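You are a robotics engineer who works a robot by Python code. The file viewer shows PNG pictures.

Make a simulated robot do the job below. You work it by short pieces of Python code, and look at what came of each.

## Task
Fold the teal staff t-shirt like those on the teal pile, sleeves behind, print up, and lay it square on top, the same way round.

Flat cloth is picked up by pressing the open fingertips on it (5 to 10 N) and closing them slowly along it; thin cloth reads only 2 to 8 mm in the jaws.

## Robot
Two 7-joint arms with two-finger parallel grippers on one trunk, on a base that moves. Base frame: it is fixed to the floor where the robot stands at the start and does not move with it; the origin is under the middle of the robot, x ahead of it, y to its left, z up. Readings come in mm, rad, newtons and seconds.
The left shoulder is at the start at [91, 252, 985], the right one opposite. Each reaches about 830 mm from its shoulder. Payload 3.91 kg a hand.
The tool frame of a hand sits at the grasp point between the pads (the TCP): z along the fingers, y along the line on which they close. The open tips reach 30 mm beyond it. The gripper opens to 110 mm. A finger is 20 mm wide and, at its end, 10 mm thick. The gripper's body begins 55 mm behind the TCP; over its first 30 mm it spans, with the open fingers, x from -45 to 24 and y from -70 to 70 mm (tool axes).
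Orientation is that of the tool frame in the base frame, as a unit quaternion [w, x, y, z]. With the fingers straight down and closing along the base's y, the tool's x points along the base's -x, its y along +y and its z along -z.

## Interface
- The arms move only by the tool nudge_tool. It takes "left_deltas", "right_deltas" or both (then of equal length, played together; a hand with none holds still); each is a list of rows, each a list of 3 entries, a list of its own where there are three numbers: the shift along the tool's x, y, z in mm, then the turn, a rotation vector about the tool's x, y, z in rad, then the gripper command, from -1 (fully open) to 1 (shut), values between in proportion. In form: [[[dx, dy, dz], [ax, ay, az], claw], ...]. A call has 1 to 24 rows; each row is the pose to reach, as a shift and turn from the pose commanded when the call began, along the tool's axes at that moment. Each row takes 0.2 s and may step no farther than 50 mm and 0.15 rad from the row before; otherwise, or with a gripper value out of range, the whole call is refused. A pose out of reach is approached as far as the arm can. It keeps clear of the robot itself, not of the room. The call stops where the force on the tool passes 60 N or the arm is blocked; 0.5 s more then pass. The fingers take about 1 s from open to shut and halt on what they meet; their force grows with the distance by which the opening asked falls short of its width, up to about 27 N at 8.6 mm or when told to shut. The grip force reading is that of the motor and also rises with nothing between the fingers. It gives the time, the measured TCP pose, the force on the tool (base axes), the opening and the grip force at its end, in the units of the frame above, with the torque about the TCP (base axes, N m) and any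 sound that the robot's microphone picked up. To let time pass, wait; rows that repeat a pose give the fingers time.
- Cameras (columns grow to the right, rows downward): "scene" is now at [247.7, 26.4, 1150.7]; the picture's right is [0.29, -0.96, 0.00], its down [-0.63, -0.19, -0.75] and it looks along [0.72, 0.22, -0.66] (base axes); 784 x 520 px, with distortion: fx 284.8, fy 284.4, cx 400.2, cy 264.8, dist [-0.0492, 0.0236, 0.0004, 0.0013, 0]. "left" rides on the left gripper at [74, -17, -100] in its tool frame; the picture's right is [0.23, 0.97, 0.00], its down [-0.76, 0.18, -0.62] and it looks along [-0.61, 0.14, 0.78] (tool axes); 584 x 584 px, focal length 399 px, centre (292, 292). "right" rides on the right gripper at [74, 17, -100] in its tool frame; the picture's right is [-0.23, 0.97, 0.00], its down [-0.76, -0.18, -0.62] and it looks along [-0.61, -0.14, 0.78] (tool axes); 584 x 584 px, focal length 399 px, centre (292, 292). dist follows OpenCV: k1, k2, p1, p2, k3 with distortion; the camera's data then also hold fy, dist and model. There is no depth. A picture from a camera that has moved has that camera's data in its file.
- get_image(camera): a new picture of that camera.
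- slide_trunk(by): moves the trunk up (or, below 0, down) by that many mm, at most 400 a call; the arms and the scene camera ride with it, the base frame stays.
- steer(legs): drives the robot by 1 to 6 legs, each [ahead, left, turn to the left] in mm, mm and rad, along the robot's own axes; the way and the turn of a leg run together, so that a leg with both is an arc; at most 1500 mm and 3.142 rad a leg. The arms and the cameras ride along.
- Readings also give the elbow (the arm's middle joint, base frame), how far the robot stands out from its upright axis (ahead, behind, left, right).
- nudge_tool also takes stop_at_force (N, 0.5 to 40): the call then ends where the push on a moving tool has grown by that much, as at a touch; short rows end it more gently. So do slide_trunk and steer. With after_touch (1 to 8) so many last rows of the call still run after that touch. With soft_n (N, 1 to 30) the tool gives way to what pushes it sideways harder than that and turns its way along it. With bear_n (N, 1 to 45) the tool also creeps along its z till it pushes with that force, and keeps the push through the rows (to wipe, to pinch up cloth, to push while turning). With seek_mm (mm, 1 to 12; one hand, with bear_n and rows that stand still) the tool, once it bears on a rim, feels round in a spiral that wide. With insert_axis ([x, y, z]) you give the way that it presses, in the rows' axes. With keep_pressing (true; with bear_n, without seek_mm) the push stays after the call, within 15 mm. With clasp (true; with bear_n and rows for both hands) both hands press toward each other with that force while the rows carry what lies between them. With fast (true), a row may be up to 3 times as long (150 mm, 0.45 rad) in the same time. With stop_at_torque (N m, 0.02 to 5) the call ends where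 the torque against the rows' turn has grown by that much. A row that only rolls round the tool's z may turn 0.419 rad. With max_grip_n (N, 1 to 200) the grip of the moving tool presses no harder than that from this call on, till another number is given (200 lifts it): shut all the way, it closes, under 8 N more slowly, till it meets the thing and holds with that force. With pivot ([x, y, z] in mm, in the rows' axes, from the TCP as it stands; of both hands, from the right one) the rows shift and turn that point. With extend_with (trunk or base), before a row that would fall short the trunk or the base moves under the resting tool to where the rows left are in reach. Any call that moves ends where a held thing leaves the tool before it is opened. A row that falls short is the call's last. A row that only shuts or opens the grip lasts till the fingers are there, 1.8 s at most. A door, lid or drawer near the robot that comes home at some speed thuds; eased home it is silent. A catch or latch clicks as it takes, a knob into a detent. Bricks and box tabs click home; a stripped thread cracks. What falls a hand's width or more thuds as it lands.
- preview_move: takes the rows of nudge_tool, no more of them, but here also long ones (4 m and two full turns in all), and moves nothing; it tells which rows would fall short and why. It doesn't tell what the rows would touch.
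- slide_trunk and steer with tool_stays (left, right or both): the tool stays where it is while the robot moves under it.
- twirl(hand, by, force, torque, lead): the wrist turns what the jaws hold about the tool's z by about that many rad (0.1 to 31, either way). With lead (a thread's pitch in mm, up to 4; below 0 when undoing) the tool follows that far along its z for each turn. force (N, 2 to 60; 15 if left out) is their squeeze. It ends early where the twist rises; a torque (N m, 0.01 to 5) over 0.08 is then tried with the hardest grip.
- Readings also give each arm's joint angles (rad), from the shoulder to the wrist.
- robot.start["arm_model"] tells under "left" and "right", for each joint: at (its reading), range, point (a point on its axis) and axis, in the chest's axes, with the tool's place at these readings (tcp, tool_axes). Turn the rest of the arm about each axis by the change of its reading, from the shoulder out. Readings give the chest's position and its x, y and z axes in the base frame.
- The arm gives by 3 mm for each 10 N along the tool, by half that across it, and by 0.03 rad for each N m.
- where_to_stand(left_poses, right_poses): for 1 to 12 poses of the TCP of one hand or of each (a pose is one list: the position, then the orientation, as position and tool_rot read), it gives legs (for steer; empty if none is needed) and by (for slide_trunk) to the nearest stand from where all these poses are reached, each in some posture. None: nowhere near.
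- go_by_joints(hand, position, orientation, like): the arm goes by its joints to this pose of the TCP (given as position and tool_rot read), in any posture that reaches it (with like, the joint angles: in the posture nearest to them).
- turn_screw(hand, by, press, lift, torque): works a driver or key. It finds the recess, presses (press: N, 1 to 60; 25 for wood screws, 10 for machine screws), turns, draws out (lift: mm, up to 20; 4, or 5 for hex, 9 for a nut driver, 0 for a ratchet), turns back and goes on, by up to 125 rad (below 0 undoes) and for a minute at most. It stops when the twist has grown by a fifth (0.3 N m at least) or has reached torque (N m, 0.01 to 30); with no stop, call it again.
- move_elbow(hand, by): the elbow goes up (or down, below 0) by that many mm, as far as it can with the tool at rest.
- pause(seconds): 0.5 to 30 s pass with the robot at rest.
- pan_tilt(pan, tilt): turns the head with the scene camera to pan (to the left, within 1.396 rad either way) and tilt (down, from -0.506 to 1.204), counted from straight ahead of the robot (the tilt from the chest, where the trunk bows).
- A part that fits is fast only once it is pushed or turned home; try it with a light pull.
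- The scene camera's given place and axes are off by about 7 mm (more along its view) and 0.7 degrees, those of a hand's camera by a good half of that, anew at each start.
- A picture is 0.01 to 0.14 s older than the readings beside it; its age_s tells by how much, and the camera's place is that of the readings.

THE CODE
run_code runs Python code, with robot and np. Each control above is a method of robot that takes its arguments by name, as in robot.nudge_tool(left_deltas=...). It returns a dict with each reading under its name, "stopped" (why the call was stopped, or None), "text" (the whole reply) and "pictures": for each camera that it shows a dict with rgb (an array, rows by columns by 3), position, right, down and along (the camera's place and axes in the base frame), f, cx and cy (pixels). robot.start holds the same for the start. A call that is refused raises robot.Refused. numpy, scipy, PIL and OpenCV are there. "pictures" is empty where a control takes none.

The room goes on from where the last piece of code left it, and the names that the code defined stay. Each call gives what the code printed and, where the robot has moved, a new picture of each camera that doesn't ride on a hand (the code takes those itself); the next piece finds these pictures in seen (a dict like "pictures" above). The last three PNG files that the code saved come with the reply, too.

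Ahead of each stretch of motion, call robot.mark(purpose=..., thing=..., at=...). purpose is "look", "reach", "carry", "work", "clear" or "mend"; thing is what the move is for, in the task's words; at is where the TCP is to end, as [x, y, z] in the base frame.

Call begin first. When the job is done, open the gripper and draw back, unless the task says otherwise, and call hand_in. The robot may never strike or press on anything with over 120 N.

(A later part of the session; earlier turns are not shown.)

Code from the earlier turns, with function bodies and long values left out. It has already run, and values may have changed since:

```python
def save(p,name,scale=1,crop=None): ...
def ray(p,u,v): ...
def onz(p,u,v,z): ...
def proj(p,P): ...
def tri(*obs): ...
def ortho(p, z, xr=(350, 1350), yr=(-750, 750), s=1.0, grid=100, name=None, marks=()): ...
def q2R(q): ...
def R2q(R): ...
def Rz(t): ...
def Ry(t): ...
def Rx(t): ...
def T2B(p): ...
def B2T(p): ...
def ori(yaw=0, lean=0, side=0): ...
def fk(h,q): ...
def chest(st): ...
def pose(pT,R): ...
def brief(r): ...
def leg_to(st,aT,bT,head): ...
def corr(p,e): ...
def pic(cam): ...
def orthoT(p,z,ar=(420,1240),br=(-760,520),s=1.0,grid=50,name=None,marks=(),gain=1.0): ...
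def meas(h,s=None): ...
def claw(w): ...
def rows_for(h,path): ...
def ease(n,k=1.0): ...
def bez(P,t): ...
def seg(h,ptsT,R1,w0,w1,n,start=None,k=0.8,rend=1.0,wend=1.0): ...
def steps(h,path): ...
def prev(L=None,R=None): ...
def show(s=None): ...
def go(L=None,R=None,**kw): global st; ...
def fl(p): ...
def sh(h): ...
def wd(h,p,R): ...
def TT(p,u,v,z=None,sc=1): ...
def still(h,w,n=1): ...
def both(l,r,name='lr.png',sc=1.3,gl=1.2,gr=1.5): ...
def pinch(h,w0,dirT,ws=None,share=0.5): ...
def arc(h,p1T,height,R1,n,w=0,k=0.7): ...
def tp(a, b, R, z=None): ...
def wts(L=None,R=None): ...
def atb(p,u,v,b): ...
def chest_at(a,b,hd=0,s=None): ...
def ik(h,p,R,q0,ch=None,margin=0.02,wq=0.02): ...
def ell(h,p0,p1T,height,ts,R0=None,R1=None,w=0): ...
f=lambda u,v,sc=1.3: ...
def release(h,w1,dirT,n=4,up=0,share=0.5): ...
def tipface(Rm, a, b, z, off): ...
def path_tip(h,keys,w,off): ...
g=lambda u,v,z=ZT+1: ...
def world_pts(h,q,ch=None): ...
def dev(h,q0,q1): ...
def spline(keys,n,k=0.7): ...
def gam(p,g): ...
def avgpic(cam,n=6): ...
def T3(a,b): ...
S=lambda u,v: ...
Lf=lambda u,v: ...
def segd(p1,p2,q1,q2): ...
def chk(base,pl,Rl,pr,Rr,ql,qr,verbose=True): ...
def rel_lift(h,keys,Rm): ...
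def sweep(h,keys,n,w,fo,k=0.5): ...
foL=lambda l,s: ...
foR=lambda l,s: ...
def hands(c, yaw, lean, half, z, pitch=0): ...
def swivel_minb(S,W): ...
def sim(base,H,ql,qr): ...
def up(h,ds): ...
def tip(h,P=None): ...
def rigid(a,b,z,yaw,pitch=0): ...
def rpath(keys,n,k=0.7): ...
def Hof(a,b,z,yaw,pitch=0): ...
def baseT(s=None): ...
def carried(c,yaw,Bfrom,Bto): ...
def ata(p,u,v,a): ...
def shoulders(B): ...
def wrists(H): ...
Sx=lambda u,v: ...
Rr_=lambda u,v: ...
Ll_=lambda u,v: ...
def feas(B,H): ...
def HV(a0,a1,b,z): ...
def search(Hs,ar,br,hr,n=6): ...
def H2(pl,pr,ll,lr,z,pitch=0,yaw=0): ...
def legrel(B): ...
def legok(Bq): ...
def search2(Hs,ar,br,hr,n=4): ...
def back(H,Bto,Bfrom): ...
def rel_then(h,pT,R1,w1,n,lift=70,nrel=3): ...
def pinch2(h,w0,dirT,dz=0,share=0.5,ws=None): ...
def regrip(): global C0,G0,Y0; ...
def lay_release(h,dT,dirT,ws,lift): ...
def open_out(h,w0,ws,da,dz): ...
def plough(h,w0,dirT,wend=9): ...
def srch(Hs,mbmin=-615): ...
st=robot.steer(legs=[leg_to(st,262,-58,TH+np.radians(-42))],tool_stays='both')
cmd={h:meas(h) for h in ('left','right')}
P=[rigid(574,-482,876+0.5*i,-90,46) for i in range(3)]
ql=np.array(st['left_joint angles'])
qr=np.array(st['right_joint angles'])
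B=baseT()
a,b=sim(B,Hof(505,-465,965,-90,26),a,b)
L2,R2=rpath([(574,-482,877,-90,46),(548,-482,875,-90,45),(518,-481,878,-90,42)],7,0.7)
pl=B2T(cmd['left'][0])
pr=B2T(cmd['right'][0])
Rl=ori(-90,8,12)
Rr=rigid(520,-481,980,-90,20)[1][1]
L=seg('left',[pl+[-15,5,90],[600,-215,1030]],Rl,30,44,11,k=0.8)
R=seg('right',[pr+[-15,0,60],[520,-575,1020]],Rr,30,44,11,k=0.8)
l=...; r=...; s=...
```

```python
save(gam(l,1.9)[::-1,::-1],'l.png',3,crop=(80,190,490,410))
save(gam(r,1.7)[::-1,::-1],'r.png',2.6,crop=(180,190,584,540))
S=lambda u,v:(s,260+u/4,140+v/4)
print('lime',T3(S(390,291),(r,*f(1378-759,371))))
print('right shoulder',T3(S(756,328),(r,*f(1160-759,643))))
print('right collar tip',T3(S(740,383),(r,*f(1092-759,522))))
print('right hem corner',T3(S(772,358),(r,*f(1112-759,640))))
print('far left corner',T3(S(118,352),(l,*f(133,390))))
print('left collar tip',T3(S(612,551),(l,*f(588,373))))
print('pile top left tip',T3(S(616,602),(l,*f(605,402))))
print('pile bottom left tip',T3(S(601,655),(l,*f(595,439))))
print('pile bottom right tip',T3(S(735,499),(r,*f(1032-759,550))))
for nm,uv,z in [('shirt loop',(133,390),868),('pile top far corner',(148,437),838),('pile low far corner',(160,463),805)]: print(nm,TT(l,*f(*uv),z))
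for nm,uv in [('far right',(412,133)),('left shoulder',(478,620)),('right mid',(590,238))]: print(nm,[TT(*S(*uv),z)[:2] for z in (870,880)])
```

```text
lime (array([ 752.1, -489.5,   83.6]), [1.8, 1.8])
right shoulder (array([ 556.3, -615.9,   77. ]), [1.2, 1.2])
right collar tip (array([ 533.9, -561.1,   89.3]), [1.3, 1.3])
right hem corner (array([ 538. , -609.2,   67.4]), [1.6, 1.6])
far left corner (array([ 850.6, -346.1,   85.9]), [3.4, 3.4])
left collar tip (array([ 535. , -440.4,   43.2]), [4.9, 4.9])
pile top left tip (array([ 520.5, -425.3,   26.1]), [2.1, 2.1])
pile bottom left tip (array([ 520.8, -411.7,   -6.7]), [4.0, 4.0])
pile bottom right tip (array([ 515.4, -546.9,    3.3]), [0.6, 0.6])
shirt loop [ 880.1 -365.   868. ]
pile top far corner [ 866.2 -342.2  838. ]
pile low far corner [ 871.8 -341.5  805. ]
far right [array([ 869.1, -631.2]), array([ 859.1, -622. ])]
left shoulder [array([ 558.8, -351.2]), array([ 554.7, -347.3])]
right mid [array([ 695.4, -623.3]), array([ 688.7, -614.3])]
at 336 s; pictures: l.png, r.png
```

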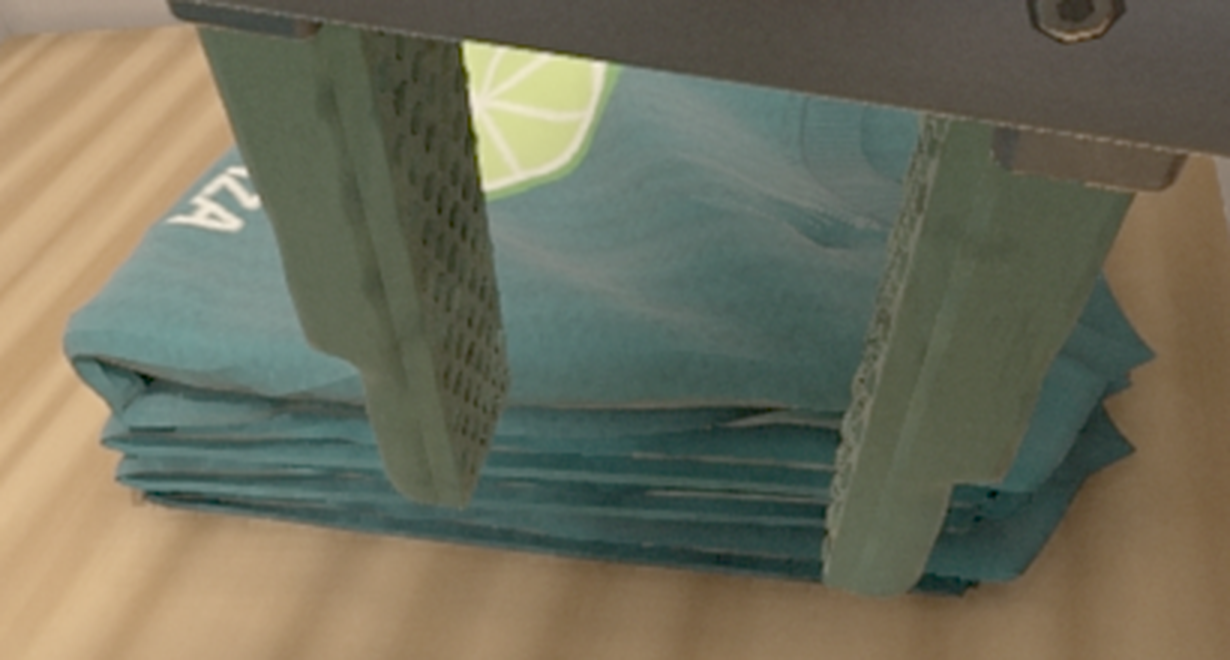

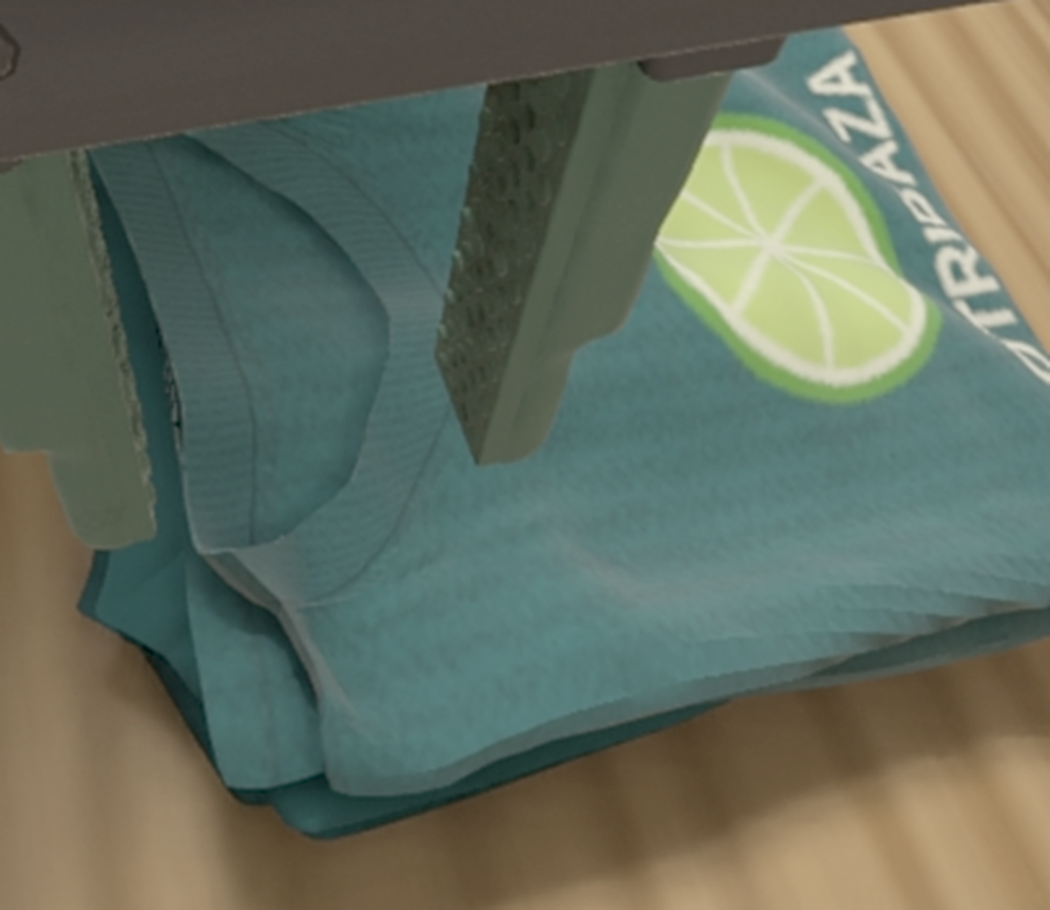

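```python
robot.mark(purpose='clear',thing='teal staff t-shirt',at=list(map(float,T2B([410,-475,1020]))))
st=robot.steer(legs=[[-150,0,0]])
cmd={h:meas(h) for h in ('left','right')}; show()
s=avgpic('scene',5); save(gam(s,1.4),'s.png',4,crop=(260,110,500,320))
orthoT(s,875,ar=(420,1000),br=(-760,-180),s=1.6,grid=50,gain=1.5,name='o.png')
```

```text
left T [ 490.1 -116.7 1029.2] z [ 0.21  -0.134 -0.968] y [0.978 0.028 0.208] F [0.8, -0.4, -0.6] M [0.04, 0.08, 0.0] w 42.9 g 0.1 
   q [1.689, 0.581, -1.513, 2.283, 1.241, -1.698, 0.846] elb [ 662.  133. 1198.]
right T [ 409.7 -476.9 1018.9] z [ 0.227 -0.145 -0.963] y [-0.973  0.015 -0.232] F [-0.3, -0.3, -0.4] M [0.04, -0.06, 0.03] w 43.8 g 0.0 
   q [1.857, 0.747, -1.719, 1.726, -1.765, 1.265, 1.892] elb [  63. -494. 1240.]
t 338.4 stopped None base [150.  38.] -0.732 chest z 1237.4 ['stops so far: 1']
at 338 s; pictures: scene, s.png, o.png
```

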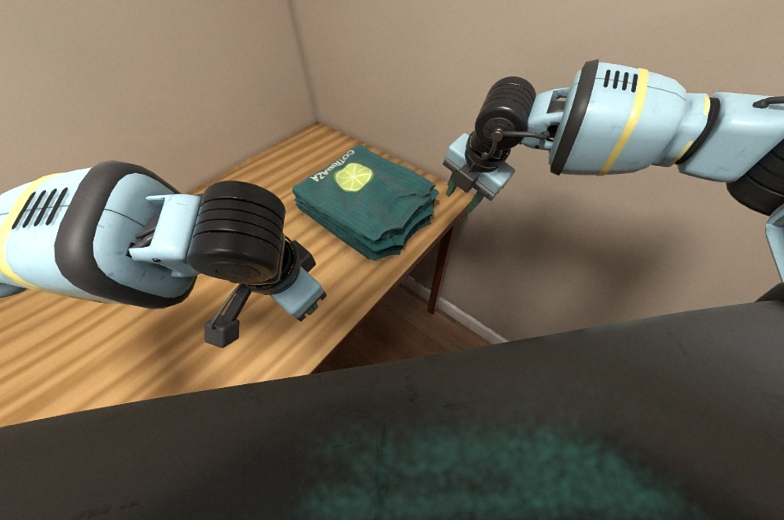

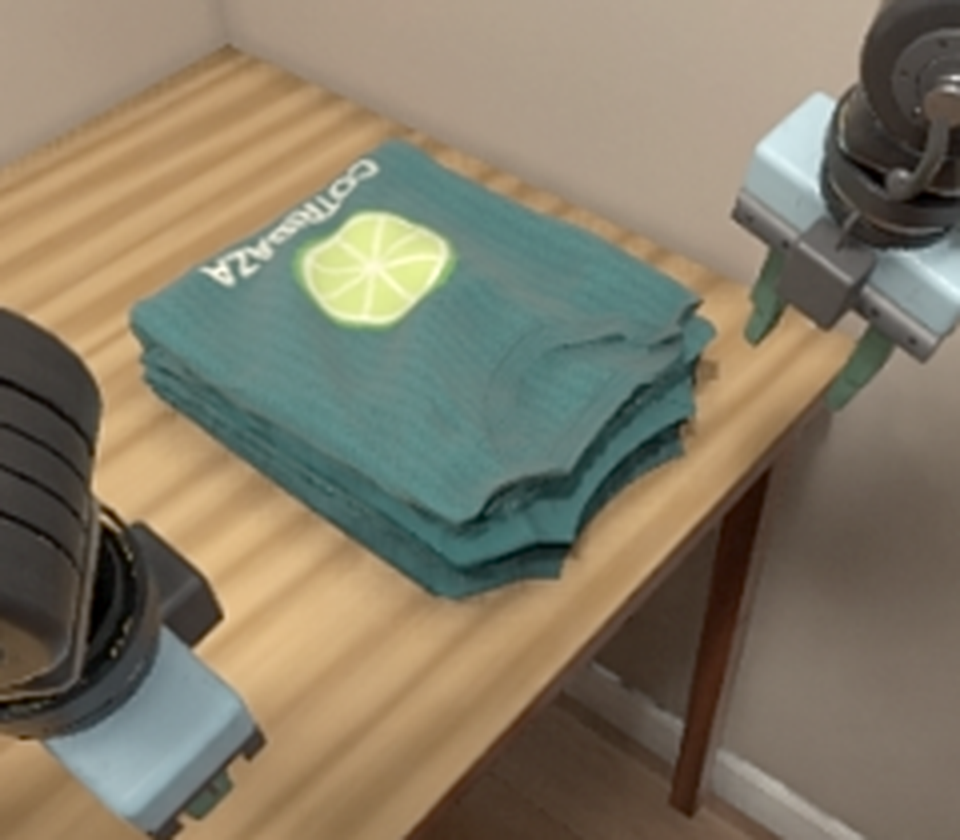

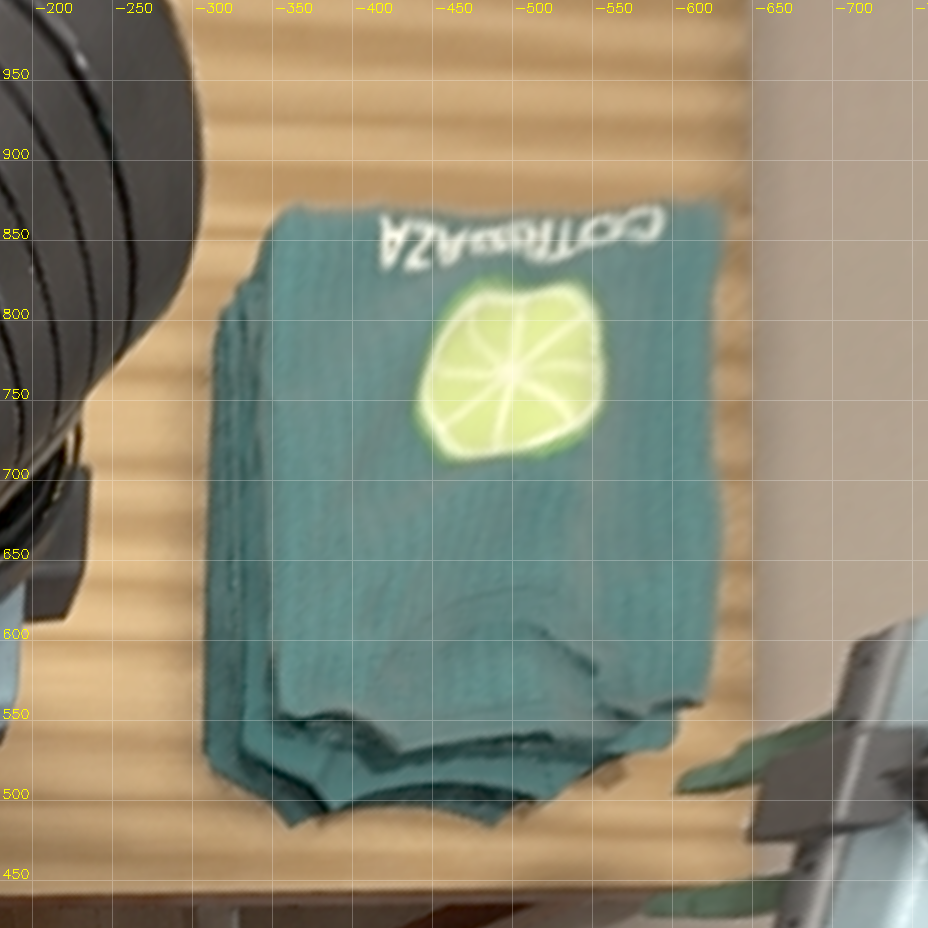

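Request:
hand_in()

```text
Handed in.
```

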